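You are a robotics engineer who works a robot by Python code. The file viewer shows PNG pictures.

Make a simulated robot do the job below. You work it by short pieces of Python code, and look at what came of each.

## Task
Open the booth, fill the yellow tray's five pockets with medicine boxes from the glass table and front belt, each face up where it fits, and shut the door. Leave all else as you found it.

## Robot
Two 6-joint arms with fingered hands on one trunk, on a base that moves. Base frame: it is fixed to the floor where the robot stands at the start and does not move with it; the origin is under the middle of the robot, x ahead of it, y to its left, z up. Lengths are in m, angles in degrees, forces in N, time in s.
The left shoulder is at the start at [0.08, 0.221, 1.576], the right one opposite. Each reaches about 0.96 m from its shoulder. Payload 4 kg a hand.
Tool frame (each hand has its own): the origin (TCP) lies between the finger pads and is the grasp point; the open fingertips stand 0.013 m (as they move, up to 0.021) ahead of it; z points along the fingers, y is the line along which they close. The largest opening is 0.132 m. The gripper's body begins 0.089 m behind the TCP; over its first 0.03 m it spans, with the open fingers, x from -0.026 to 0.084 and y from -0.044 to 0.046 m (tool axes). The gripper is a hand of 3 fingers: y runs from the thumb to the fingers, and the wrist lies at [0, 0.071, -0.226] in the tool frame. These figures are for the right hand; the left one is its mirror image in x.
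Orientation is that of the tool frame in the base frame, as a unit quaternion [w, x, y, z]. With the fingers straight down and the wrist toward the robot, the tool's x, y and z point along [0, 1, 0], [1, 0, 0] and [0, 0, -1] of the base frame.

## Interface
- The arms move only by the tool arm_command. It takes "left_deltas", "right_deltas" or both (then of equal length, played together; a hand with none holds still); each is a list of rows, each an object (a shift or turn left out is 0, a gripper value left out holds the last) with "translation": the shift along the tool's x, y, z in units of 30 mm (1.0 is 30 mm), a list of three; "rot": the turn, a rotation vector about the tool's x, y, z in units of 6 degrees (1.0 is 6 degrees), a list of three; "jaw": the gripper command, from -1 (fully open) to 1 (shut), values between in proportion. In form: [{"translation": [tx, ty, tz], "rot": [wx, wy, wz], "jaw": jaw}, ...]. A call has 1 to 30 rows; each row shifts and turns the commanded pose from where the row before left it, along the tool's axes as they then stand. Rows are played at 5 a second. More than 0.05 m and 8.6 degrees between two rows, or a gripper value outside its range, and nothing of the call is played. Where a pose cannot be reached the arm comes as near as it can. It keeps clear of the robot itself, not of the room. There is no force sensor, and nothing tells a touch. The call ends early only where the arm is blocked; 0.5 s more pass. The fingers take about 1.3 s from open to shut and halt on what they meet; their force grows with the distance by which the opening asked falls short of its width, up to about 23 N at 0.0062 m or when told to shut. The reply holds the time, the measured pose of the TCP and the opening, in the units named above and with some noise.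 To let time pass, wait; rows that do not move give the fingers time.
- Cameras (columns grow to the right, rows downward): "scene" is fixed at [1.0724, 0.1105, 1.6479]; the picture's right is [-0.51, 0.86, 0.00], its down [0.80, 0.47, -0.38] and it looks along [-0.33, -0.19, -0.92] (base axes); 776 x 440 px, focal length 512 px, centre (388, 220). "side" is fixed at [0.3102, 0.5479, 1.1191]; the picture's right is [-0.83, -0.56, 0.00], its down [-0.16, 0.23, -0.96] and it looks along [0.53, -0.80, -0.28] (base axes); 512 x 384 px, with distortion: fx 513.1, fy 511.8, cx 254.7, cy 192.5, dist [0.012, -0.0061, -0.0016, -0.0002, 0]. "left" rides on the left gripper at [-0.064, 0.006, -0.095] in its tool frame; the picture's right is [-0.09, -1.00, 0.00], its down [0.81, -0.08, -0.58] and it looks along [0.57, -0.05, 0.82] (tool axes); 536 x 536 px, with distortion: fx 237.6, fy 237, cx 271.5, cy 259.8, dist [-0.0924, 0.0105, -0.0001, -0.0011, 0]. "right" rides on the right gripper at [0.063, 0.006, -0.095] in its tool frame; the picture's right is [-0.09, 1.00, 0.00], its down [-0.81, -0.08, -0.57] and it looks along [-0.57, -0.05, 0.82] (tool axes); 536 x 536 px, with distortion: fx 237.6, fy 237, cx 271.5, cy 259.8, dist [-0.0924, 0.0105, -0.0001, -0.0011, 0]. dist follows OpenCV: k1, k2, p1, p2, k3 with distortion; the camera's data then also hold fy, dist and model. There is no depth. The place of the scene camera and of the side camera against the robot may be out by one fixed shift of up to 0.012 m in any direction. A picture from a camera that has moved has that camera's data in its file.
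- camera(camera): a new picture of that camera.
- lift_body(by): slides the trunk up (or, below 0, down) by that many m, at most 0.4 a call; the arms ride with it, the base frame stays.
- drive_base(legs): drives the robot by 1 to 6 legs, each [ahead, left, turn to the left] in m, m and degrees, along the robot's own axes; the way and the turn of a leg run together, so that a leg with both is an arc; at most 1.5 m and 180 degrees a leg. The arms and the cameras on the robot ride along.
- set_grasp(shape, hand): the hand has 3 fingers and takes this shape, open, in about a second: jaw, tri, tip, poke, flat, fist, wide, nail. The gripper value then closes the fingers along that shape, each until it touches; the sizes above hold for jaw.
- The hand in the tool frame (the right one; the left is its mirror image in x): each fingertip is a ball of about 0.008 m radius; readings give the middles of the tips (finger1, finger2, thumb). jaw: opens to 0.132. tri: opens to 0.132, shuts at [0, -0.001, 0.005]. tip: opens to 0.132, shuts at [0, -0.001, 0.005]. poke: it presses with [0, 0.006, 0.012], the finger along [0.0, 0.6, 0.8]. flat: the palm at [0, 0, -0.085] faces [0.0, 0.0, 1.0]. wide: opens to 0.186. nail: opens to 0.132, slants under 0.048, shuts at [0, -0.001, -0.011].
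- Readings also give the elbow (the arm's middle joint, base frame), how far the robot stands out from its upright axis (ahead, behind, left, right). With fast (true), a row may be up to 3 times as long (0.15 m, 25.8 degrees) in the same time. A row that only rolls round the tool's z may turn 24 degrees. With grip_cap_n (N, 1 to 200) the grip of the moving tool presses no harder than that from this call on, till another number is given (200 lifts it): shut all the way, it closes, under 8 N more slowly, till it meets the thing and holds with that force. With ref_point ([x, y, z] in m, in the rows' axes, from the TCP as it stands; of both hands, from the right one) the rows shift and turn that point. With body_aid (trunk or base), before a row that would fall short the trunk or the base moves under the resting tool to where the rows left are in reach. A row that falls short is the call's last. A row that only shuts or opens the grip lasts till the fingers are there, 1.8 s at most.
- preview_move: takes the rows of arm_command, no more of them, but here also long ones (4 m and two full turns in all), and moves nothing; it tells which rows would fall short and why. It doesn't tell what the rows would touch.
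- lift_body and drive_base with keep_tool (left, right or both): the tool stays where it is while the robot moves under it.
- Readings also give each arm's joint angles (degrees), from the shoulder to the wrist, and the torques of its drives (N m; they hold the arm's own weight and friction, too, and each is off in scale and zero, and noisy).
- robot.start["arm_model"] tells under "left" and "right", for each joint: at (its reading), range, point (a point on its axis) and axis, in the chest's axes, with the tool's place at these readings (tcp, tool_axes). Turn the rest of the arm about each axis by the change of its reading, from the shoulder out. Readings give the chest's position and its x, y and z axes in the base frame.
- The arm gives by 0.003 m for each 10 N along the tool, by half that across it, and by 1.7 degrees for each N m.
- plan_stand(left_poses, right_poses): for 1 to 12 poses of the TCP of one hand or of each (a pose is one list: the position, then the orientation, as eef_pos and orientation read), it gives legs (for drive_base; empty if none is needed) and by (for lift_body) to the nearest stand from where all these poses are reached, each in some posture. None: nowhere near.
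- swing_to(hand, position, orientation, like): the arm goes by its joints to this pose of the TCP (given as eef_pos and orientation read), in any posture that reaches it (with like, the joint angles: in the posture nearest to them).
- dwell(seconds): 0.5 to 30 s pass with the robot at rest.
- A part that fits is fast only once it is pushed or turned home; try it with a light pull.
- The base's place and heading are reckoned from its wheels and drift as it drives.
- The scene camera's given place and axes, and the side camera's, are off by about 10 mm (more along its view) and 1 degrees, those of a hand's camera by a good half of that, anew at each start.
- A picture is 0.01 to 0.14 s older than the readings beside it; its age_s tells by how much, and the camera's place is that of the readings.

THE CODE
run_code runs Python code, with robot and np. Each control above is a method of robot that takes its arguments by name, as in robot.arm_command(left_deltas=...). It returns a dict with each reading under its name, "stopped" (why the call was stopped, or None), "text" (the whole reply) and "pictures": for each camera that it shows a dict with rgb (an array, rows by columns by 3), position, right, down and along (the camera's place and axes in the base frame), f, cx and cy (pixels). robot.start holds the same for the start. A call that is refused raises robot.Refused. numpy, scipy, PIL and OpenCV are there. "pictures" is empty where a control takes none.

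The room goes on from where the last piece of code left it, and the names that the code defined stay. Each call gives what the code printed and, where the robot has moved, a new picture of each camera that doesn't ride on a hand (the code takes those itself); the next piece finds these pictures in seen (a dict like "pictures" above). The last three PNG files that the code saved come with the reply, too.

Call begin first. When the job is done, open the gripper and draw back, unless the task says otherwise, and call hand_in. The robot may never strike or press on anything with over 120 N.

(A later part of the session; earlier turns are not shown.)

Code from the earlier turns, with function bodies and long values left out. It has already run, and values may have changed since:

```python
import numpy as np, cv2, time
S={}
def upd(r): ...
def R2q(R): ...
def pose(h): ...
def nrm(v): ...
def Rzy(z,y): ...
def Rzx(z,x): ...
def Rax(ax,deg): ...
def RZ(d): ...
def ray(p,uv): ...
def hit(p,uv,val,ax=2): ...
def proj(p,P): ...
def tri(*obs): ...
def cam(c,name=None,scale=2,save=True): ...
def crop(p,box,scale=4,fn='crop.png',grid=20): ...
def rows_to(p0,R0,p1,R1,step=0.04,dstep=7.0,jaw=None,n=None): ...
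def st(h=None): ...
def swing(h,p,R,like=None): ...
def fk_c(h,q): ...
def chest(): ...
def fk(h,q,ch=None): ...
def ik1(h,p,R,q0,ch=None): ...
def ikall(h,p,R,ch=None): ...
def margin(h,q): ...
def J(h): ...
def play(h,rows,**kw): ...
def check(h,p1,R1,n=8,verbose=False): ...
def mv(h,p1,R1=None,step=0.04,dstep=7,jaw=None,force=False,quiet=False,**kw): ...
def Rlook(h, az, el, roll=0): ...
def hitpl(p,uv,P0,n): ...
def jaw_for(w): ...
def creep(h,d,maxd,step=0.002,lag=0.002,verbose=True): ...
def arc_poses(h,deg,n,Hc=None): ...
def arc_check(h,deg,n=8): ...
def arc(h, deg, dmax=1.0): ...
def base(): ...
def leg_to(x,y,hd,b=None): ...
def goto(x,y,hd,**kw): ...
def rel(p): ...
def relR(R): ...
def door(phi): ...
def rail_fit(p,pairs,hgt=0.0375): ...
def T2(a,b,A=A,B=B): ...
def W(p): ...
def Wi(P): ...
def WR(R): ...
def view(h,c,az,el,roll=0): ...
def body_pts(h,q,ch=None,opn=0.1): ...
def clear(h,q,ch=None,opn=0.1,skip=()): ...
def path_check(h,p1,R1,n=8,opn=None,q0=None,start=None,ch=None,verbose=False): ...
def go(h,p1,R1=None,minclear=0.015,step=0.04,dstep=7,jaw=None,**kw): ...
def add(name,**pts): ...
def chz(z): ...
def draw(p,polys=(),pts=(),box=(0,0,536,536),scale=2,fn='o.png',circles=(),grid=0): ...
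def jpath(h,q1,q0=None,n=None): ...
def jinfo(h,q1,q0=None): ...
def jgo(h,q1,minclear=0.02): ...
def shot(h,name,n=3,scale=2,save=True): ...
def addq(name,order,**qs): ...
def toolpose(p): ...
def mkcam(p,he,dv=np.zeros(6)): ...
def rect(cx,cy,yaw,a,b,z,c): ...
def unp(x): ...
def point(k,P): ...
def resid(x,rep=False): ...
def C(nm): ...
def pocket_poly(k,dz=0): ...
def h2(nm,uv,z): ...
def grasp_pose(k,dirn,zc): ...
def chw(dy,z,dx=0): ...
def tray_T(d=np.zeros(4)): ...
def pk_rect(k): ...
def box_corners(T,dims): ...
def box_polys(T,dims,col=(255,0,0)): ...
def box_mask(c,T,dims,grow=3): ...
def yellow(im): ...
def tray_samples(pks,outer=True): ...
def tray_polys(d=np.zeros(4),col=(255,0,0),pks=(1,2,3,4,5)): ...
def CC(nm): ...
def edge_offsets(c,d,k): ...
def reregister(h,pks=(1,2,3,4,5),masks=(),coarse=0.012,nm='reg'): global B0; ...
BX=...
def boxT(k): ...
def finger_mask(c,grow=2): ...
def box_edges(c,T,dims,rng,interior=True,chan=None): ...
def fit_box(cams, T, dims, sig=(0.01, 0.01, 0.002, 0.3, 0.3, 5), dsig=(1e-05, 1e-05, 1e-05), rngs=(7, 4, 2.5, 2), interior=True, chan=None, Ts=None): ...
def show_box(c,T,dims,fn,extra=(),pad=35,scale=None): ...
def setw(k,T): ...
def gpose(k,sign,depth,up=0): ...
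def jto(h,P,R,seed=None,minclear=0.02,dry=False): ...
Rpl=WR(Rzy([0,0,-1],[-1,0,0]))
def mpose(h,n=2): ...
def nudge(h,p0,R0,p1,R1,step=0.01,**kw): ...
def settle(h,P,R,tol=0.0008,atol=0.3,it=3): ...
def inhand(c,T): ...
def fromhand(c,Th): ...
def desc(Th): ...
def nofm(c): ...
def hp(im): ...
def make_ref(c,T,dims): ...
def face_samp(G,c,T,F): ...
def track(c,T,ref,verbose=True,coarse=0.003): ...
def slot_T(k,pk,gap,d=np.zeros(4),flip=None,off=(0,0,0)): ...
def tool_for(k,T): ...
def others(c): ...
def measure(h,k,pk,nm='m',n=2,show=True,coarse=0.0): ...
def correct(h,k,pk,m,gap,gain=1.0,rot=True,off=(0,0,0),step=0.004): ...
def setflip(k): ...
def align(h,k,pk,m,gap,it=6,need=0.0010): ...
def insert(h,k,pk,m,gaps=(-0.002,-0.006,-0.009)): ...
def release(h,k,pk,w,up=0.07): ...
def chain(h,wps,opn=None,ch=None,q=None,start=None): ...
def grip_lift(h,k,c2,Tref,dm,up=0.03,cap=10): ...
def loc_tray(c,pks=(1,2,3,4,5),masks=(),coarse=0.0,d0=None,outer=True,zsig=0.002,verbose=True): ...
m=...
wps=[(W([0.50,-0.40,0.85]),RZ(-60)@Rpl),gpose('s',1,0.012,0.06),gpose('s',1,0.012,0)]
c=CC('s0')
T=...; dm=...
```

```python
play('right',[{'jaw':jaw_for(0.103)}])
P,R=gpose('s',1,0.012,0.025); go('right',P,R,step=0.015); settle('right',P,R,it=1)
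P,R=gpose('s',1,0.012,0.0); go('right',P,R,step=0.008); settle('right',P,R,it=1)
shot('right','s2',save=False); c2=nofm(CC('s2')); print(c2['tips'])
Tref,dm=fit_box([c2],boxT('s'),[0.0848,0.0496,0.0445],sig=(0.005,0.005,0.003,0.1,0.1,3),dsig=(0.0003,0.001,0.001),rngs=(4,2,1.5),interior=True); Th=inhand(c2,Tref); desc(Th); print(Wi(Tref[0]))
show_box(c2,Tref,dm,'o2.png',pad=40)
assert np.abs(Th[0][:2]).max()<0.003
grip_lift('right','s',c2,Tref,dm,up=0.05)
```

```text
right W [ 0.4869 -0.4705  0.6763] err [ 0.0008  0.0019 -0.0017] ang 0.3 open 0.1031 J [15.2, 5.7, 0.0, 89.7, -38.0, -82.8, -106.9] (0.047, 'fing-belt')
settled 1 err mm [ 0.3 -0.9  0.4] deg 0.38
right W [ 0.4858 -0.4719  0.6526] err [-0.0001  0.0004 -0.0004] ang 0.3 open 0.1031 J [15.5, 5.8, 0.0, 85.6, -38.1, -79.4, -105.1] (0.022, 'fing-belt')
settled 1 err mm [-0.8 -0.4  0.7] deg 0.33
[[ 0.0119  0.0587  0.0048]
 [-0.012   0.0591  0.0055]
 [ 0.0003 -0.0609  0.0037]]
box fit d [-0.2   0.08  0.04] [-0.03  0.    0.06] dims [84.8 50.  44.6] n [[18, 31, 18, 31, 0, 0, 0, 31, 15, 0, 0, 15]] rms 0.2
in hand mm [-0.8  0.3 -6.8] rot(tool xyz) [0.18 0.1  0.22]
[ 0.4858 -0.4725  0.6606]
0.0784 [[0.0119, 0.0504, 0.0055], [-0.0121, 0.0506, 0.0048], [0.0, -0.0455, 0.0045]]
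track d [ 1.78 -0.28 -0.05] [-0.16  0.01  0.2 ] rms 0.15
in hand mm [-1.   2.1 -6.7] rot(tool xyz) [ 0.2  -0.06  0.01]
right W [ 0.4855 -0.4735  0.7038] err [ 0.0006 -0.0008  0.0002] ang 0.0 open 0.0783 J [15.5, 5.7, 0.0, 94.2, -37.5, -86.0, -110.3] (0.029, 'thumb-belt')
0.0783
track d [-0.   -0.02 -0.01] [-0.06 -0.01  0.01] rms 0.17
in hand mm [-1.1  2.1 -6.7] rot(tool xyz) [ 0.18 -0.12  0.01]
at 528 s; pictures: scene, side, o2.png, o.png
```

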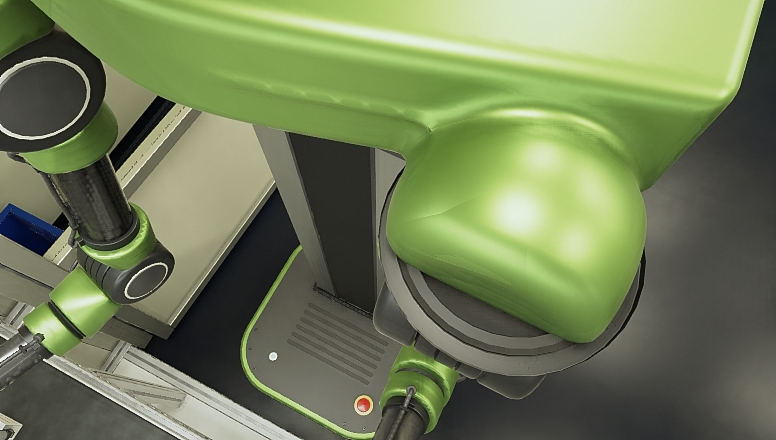

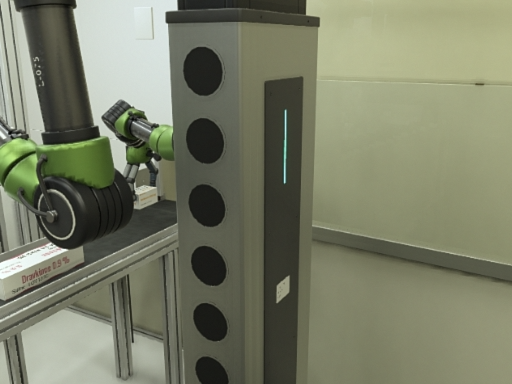

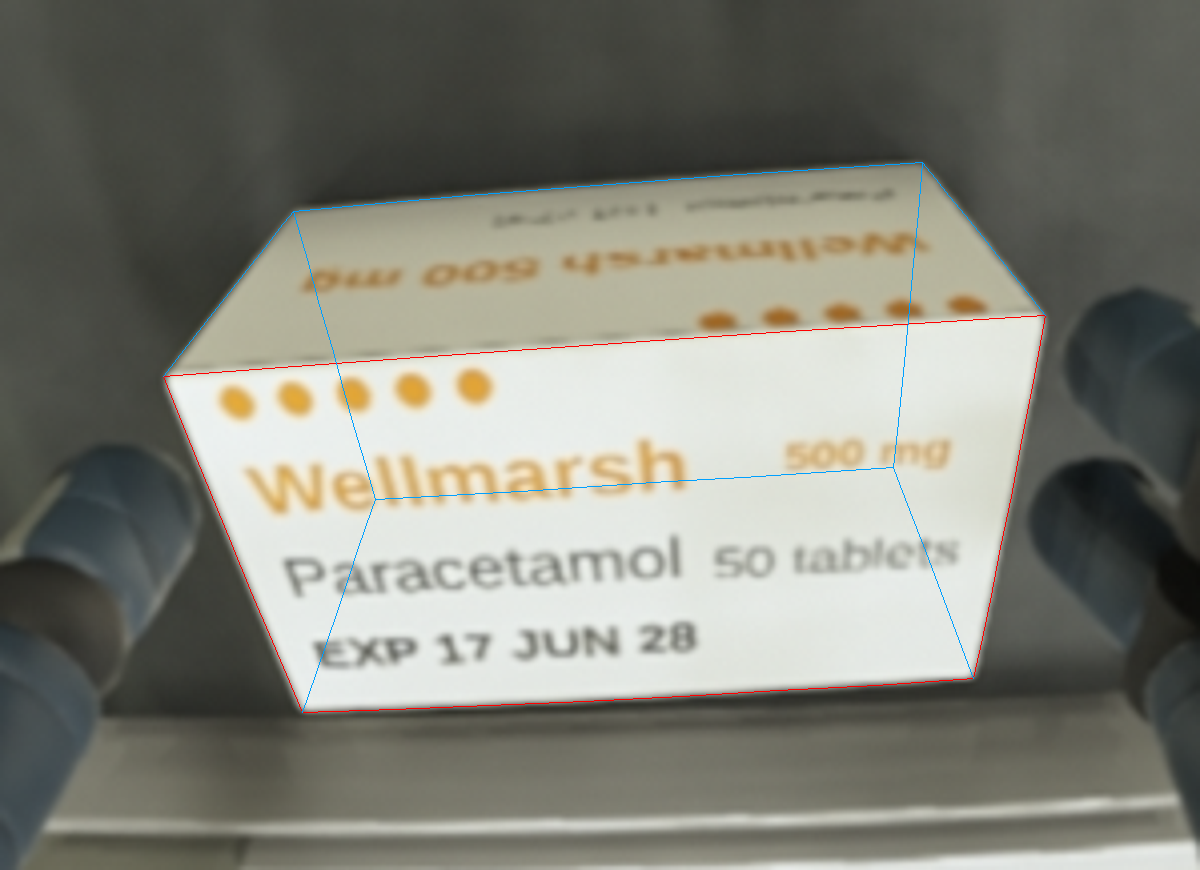

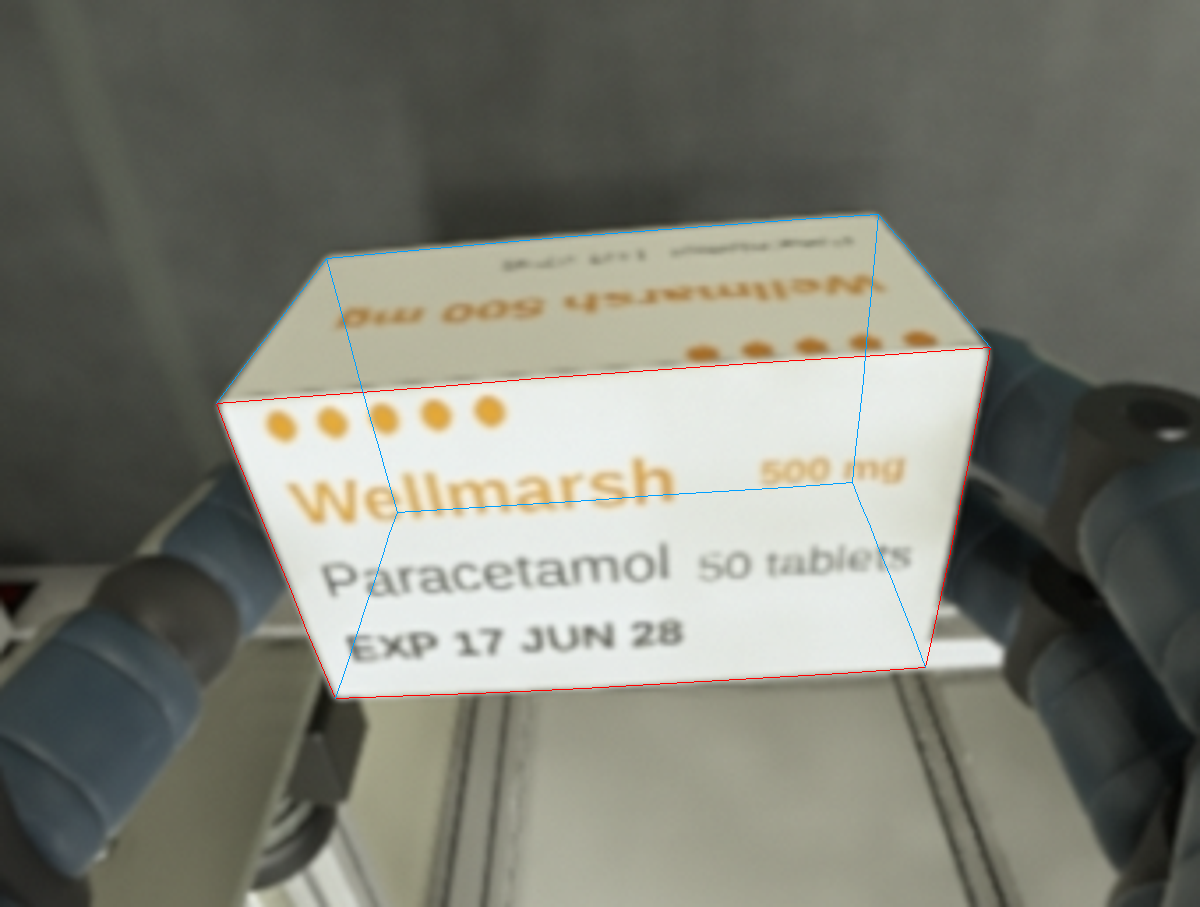

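```python
go('right',W([0.50,-0.40,0.85]),RZ(-60)@Rpl,step=0.03)
go('right',W([0.58,-0.25,0.99]),RZ(-22)@Rpl,step=0.03)
r=upd(robot.drive_base(legs=[[-0.003,0.155,0]])); print(r['stopped'],base(),Wi([*base()[:2],0]))
print(clear('left',J('left')),clear('right',J('right')),Wi(pose('left')[0]),Wi(pose('right')[0]))
```

```text
right W [ 0.5006 -0.4005  0.8494] err [ 0.0006 -0.0004 -0.0006] ang 0.4 open 0.0783 J [6.8, 7.6, 0.0, 117.1, -31.4, -96.8, -138.4] (0.083, 'thumb-hood')
right W [ 0.5795 -0.2501  0.9895] err [-0.0005 -0.0001 -0.0005] ang 0.4 open 0.0783 J [-8.9, 27.6, 0.0, 116.2, -20.0, -106.9, -161.9] (0.099, 'thumb-sens')
None [0.9009 0.0996 7.3   ] [-0.0064  0.0902  0.    ]
(0.057, 'wrist-ldoor') (0.131, 'thumb-sens') [0.4118 0.2791 0.8557] [ 0.5764 -0.0902  0.9907]
at 534 s; pictures: scene, side
```

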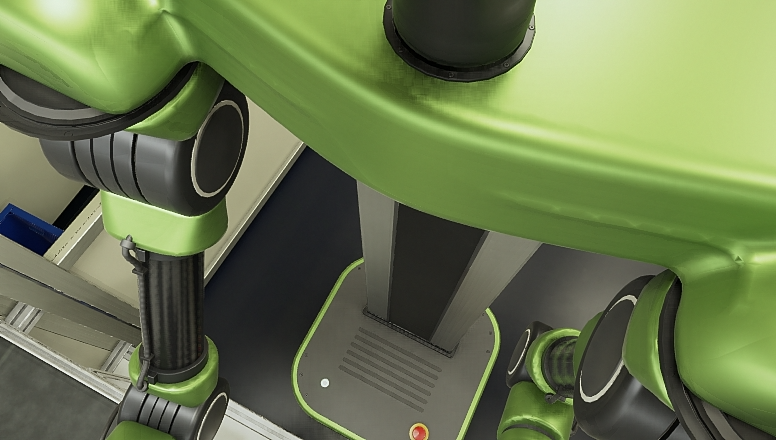

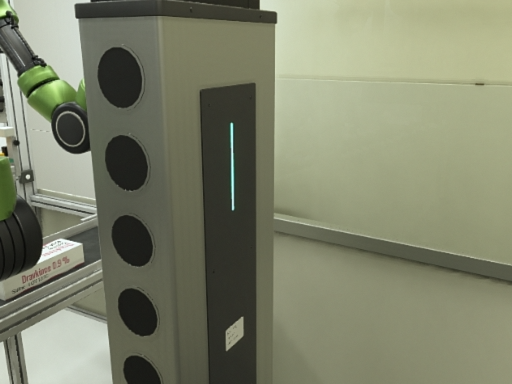

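```python
Rpl=WR(Rzy([0,0,-1],[-1,0,0]))
go('right',W([0.75,0.08,1.0]),RZ(-3)@Rpl,step=0.03)
upd(robot.lift_body(by=-0.05))
go('right',W([0.77,0.125,0.945]),Rpl,step=0.02)
def heldmask(k): return lambda c:[box_mask(c,fromhand(c,BX[k]['Th']),BX[k]['dims'],3),finger_mask(c)]+others(c)
reregister('right',pks=(1,5),masks=heldmask('s'),coarse=0.008)
```

```text
right W [0.752  0.0783 1.0003] err [ 0.0022 -0.0014  0.0003] ang 0.1 open 0.0784 J [-19.8, 53.6, 0.0, 66.8, -14.5, -82.6, -160.2] (0.143, 'thumb-sens')
right W [0.7706 0.1248 0.9438] err [ 0.0006 -0.0002 -0.0012] ang 0.3 open 0.0783 J [-22.5, 60.0, 0.0, 52.6, -14.8, -75.5, -158.5] (0.103, 'thumb-table')
tray d(mm,mm,deg,mm) [ 0.62  3.73 -0.17  1.94] n 59 ny 19 outer 20 outer res -0.12 rms px 0.19
B0 [0.9184 0.017  6.93  ] base in W [-0.0075  0.084   0.    ] 0.36999299109146033
at 541 s; pictures: scene, side, reg.png
```

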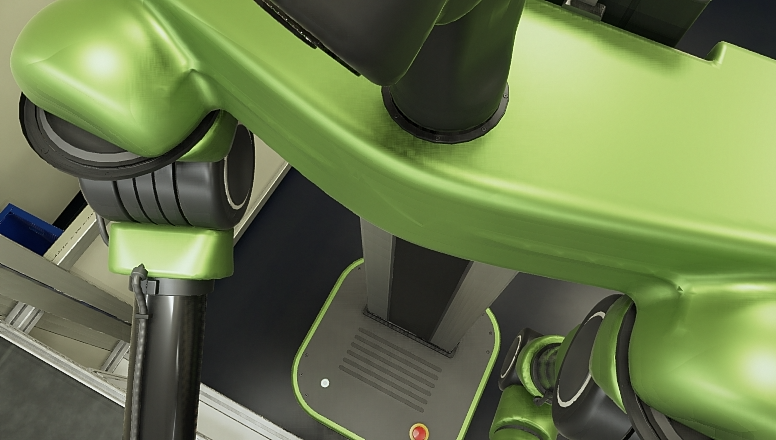

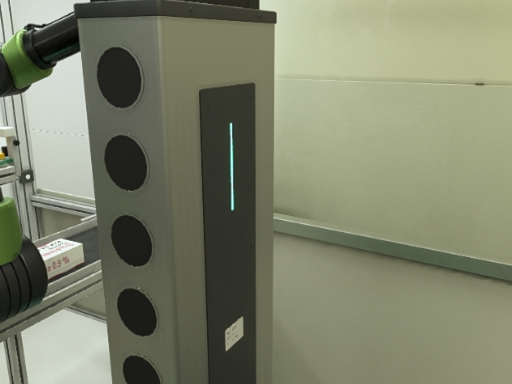

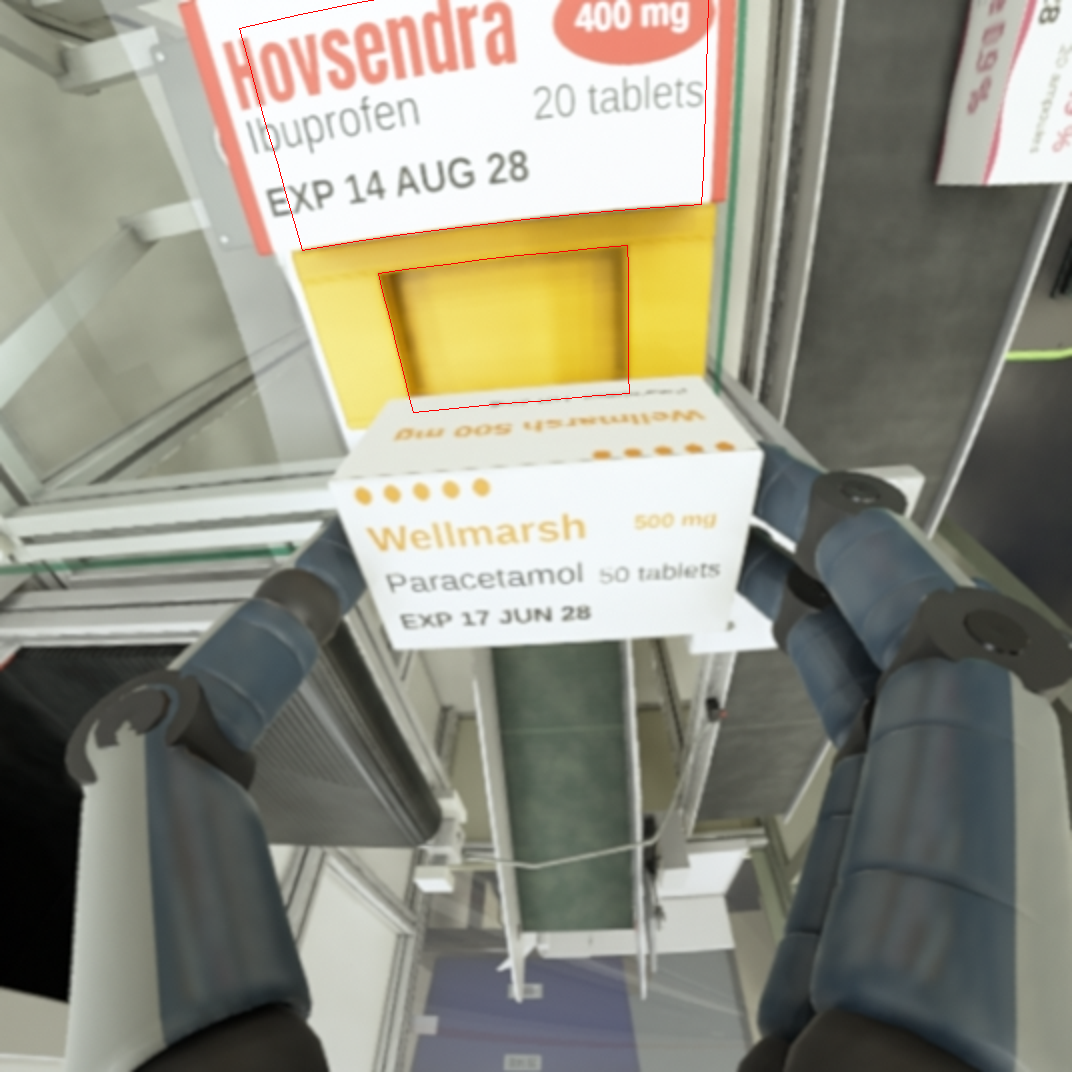

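```python
Rpl=WR(Rzy([0,0,-1],[-1,0,0]))
Ph,Rh=tool_for('s',slot_T('s',1,0.045)); go('right',Ph,Rh,step=0.015)
m=measure('right','s',1)
m=align('right','s',1,m,0.025,it=1)
m=align('right','s',1,m,0.012,it=1)
m=align('right','s',1,m,0.004,it=3)
```

```text
right W [0.7832 0.0954 0.9275] err [ 0.0006 -0.0001  0.0004] ang 0.2 open 0.0783 J [-20.1, 59.7, 0.0, 50.5, -13.1, -72.4, -160.7] (0.085, 'thumb-table')
tray d(mm,mm,deg,mm) [-0.    0.62 -0.1   1.44] n 33 ny 14 outer 13 outer res 0.05 rms px 0.29
  bottom vs rim centre mm [ 0.4 -0.  43.7] rot [-0.02 -0.01  0.04] margins B F L R [1.4 2.2 1.8 1.8] slip 0.09 0.04
tray d(mm,mm,deg,mm) [0.24 0.1  0.13 1.94] n 19 ny 6 outer 11 outer res -0.08 rms px 0.2
  bottom vs rim centre mm [ 0.4 -0.5 24.9] rot [-0.12 -0.01 -0.16] margins B F L R [1.3 2.2 2.2 1.2] slip 0.04 0.12
tray d(mm,mm,deg,mm) [-0.34  0.05  0.04  1.11] n 10 ny 0 outer 10 outer res -0.12 rms px 0.16
  bottom vs rim centre mm [-0.2  0.7 13. ] rot [-0.1   0.   -0.13] margins B F L R [1.9 1.6 1.  2.5] slip 0.02 0.01
tray d(mm,mm,deg,mm) [-0.47 -0.03  0.03  1.13] n 8 ny 0 outer 8 outer res -0.13 rms px 0.16
  bottom vs rim centre mm [0.4 0.3 3.8] rot [ 0.06 -0.   -0.12] margins B F L R [1.4 2.2 1.5 2. ] slip 0.14 0.16
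at 550 s; pictures: scene, side, m.png
```

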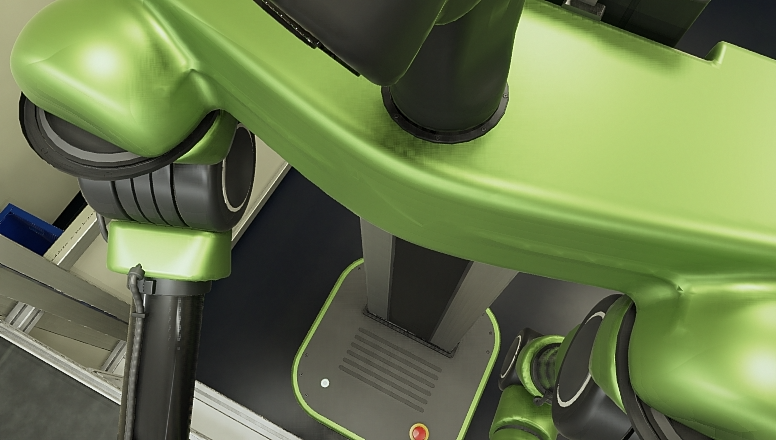

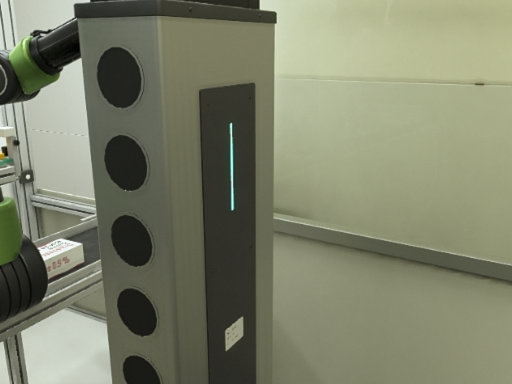

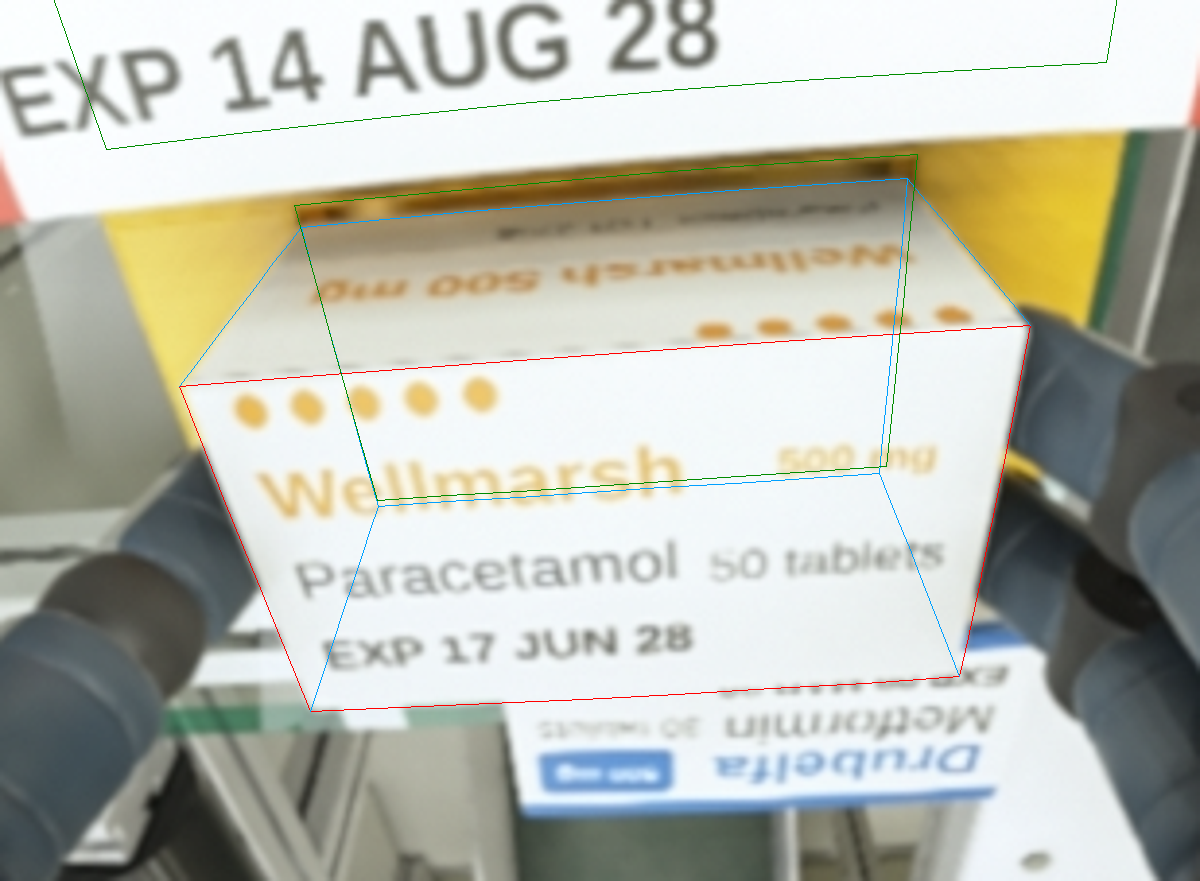

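```python
m=insert('right','s',1,m,gaps=(-0.002,-0.006,-0.009))
if m['e'][2]<-0.007:
    m=release('right','s',1,jaw_for(0.102),up=0.07)
```

```text
tray d(mm,mm,deg,mm) [-0.4  -0.01 -0.24  1.14] n 10 ny 0 outer 10 outer res -0.1 rms px 0.14
  bottom vs rim centre mm [-0.1  0.7 -1.8] rot [0.27 0.01 0.2 ] margins B F L R [1.8 1.7 1.  2.3] slip 0.12 0.17
tray d(mm,mm,deg,mm) [-0.63  0.02 -0.23  0.74] n 9 ny 0 outer 9 outer res -0.1 rms px 0.14
  bottom vs rim centre mm [-0.2  0.3 -5.8] rot [0.52 0.08 0.29] margins B F L R [1.9 1.5 1.3 1.9] slip 0.3 0.28
tray d(mm,mm,deg,mm) [-1.93  0.   -0.38  1.13] n 8 ny 0 outer 8 outer res -0.12 rms px 0.16
  bottom vs rim centre mm [ 0.9  0.5 -8.9] rot [1.33 0.2  0.58] margins B F L R [0.7 2.4 0.9 1.9] slip 0.21 0.81
HALT
open 0.1022 [[0.0118, 0.0586, 0.0054], [-0.0116, 0.0584, 0.0048], [-0.0002, -0.0603, 0.0043]]
tray d(mm,mm,deg,mm) [-1.84 -0.03 -0.35  1.15] n 6 ny 0 outer 6 outer res -0.15 rms px 0.17
  bottom vs rim centre mm [  1.1  -0.1 -11.1] rot [0.5  0.13 0.51] margins B F L R [0.5 2.7 1.5 1.4] slip 2.15 0.78
right W [0.782  0.096  0.9432] err [ 0.0001  0.0002 -0.001 ] ang 0.0 open 0.1022 J [-20.1, 60.5, 0.0, 51.7, -13.0, -74.3, -161.2] (0.058, 'thumb-table')
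at 561 s; pictures: scene, side, m.png, rel.png, after.png
```

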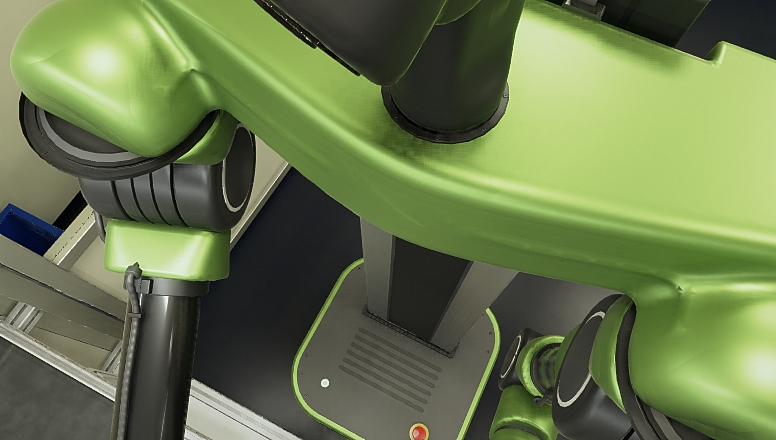

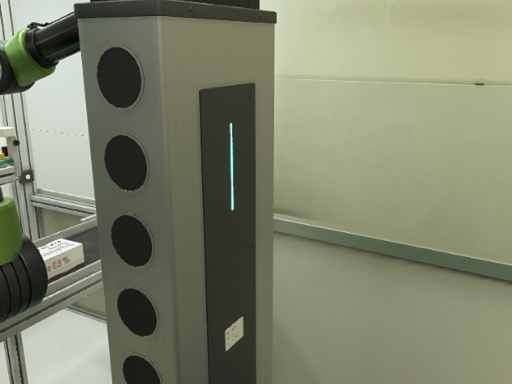

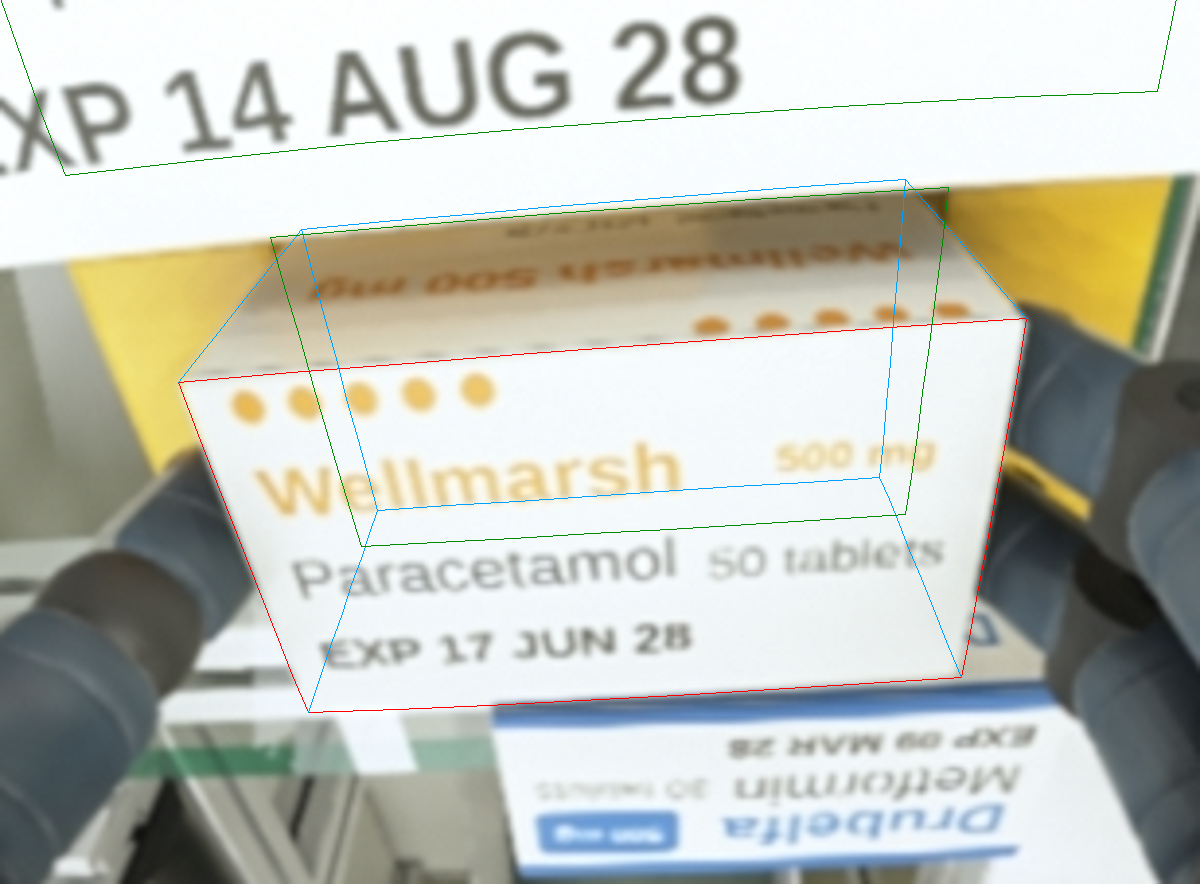

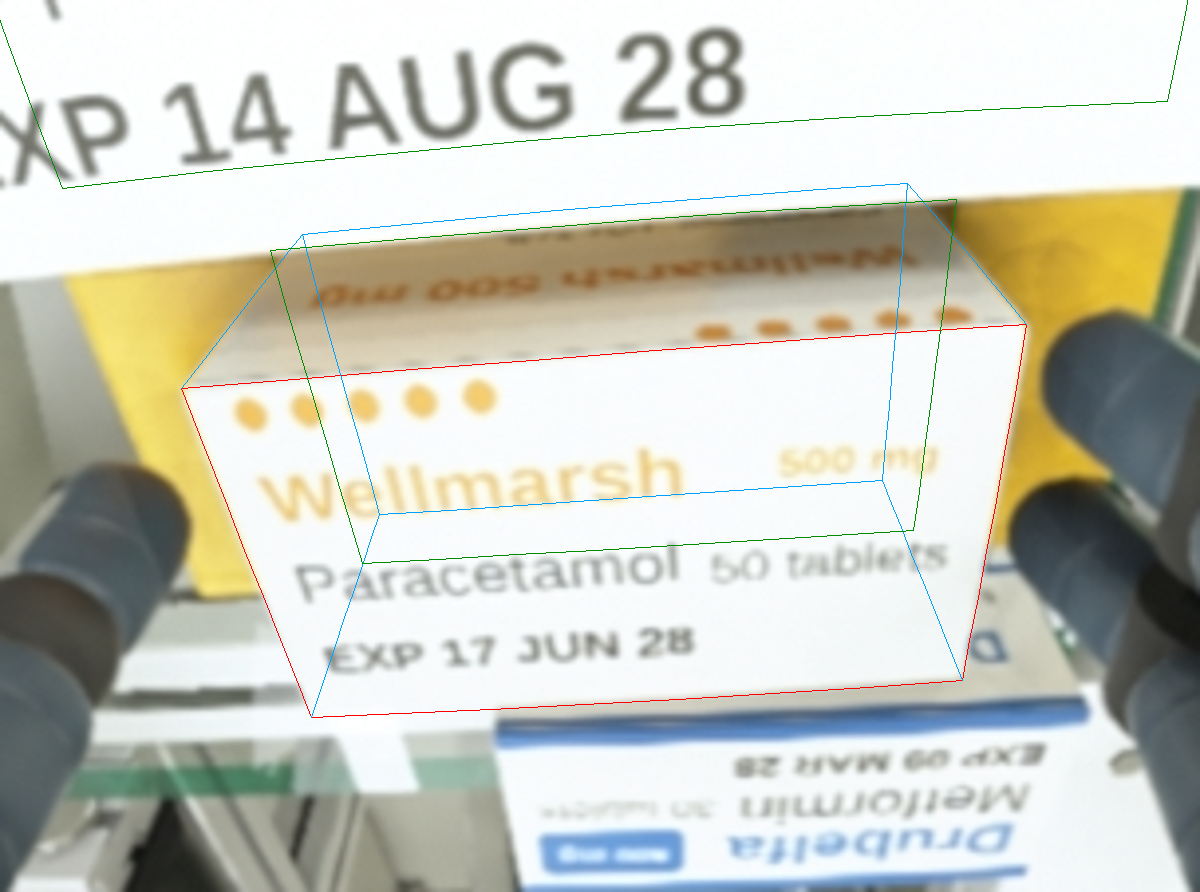

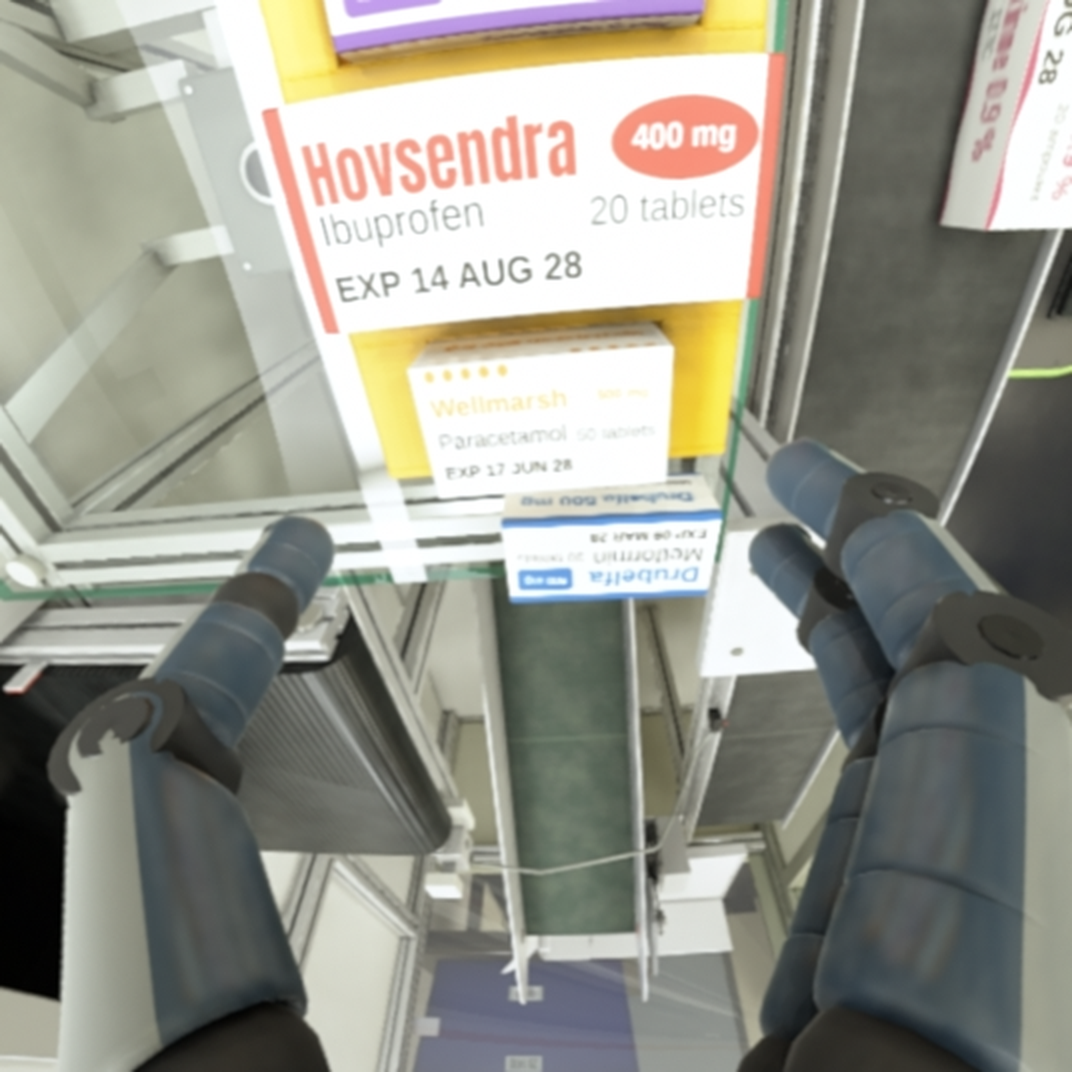

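```python
BX['b']['dims']=np.array([0.0947,0.048,0.0345])
def bpose(up):
    P,R=gpose('b',-1,0.010,up); return P+boxT('b')[1][:,1]*0.004,R
play('right',[{'jaw':jaw_for(0.114)}])
chain('right',[bpose(0.06),bpose(0)])
go('right',*bpose(0.06),step=0.02)
shot('right','b0'); c=CC('b0'); show_box(c,boxT('b'),BX['b']['dims'],'o.png',pad=40)
```

```text
[0.758  0.1721 0.9182] {'err': 0.0, 'margin': 12.3, 'jump': 2, 'clear': (0.074, 'fing-plate'), 'q': array([ -27.,   62.,    0.,   44.,  -19.,  -71., -151.])}
[0.758  0.1721 0.8582] {'err': 0.0, 'margin': 21.1, 'jump': 1, 'clear': (0.015, 'fing-plate'), 'q': array([ -27.,   60.,    0.,   38.,  -20.,  -63., -148.])}
right W [0.7582 0.1709 0.9183] err [ 0.0004 -0.0011  0.0001] ang 0.2 open 0.114 J [-26.9, 61.2, 0.0, 45.9, -18.6, -71.4, -151.7] (0.074, 'fing-plate')
at 565 s; pictures: scene, side, b0.png, o.png
```

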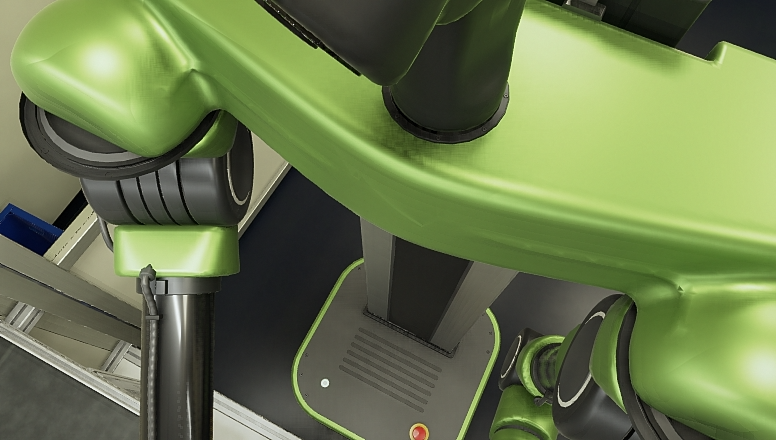

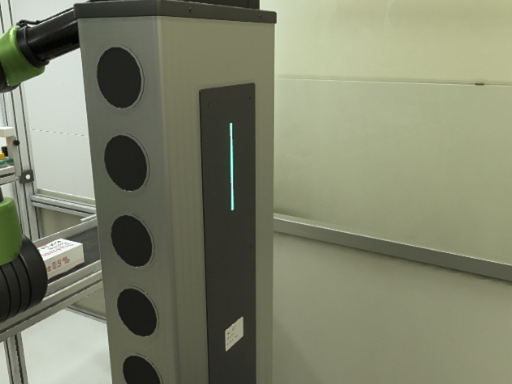

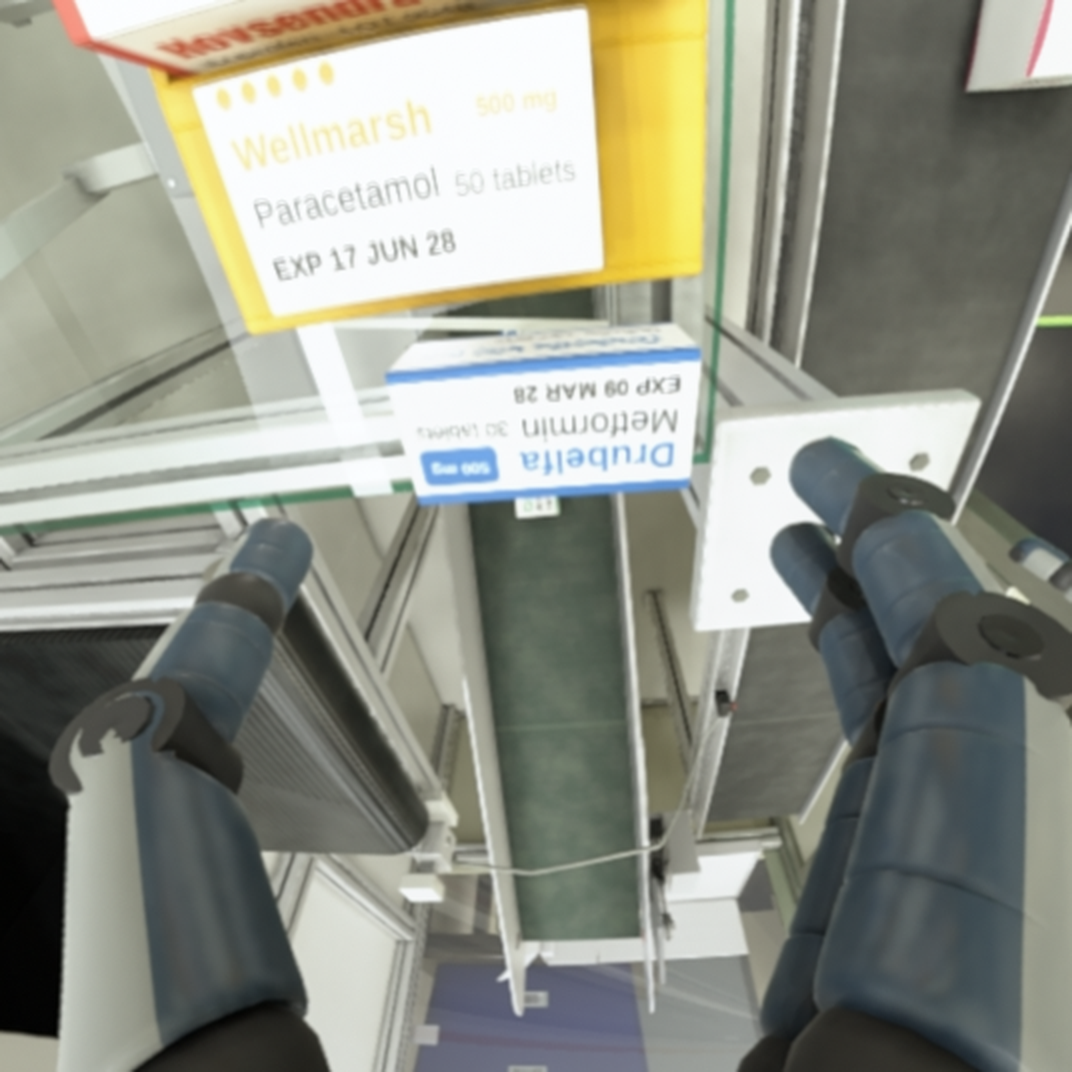

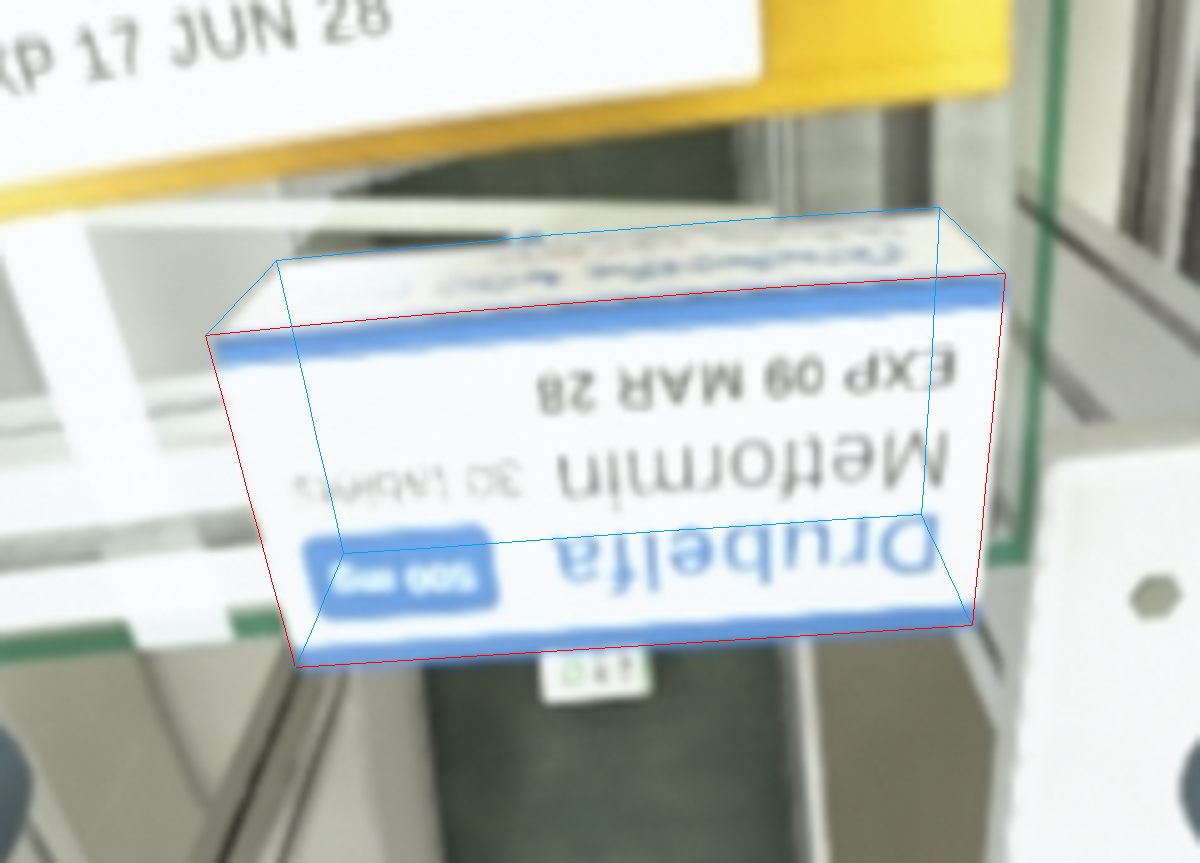

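```python
import inspect
P,R=bpose(0.025); go('right',P,R,step=0.015,minclear=0.0); settle('right',P,R)
shot('right','b1'); c=nofm(CC('b1')); show_box(c,boxT('b'),BX['b']['dims'],'o.png',pad=70)
print(S['right_opening'], BX['b'])
```

```text
right W [0.7583 0.1717 0.8831] err [ 0.0004 -0.0003 -0.0001] ang 0.3 open 0.114 J [-27.0, 59.6, 0.0, 43.2, -19.1, -67.3, -150.1] (0.04, 'fing-plate')
settled 2 err mm [-0.4 -0.4 -0.1] deg 0.21
0.114 {'dims': array([0.0947, 0.048 , 0.0345]), 'yaw': 0, 'w': array([ 0.7579,  0.1681,  0.8637, -1.363 ])}
at 572 s; pictures: scene, side, b1.png, o.png
```

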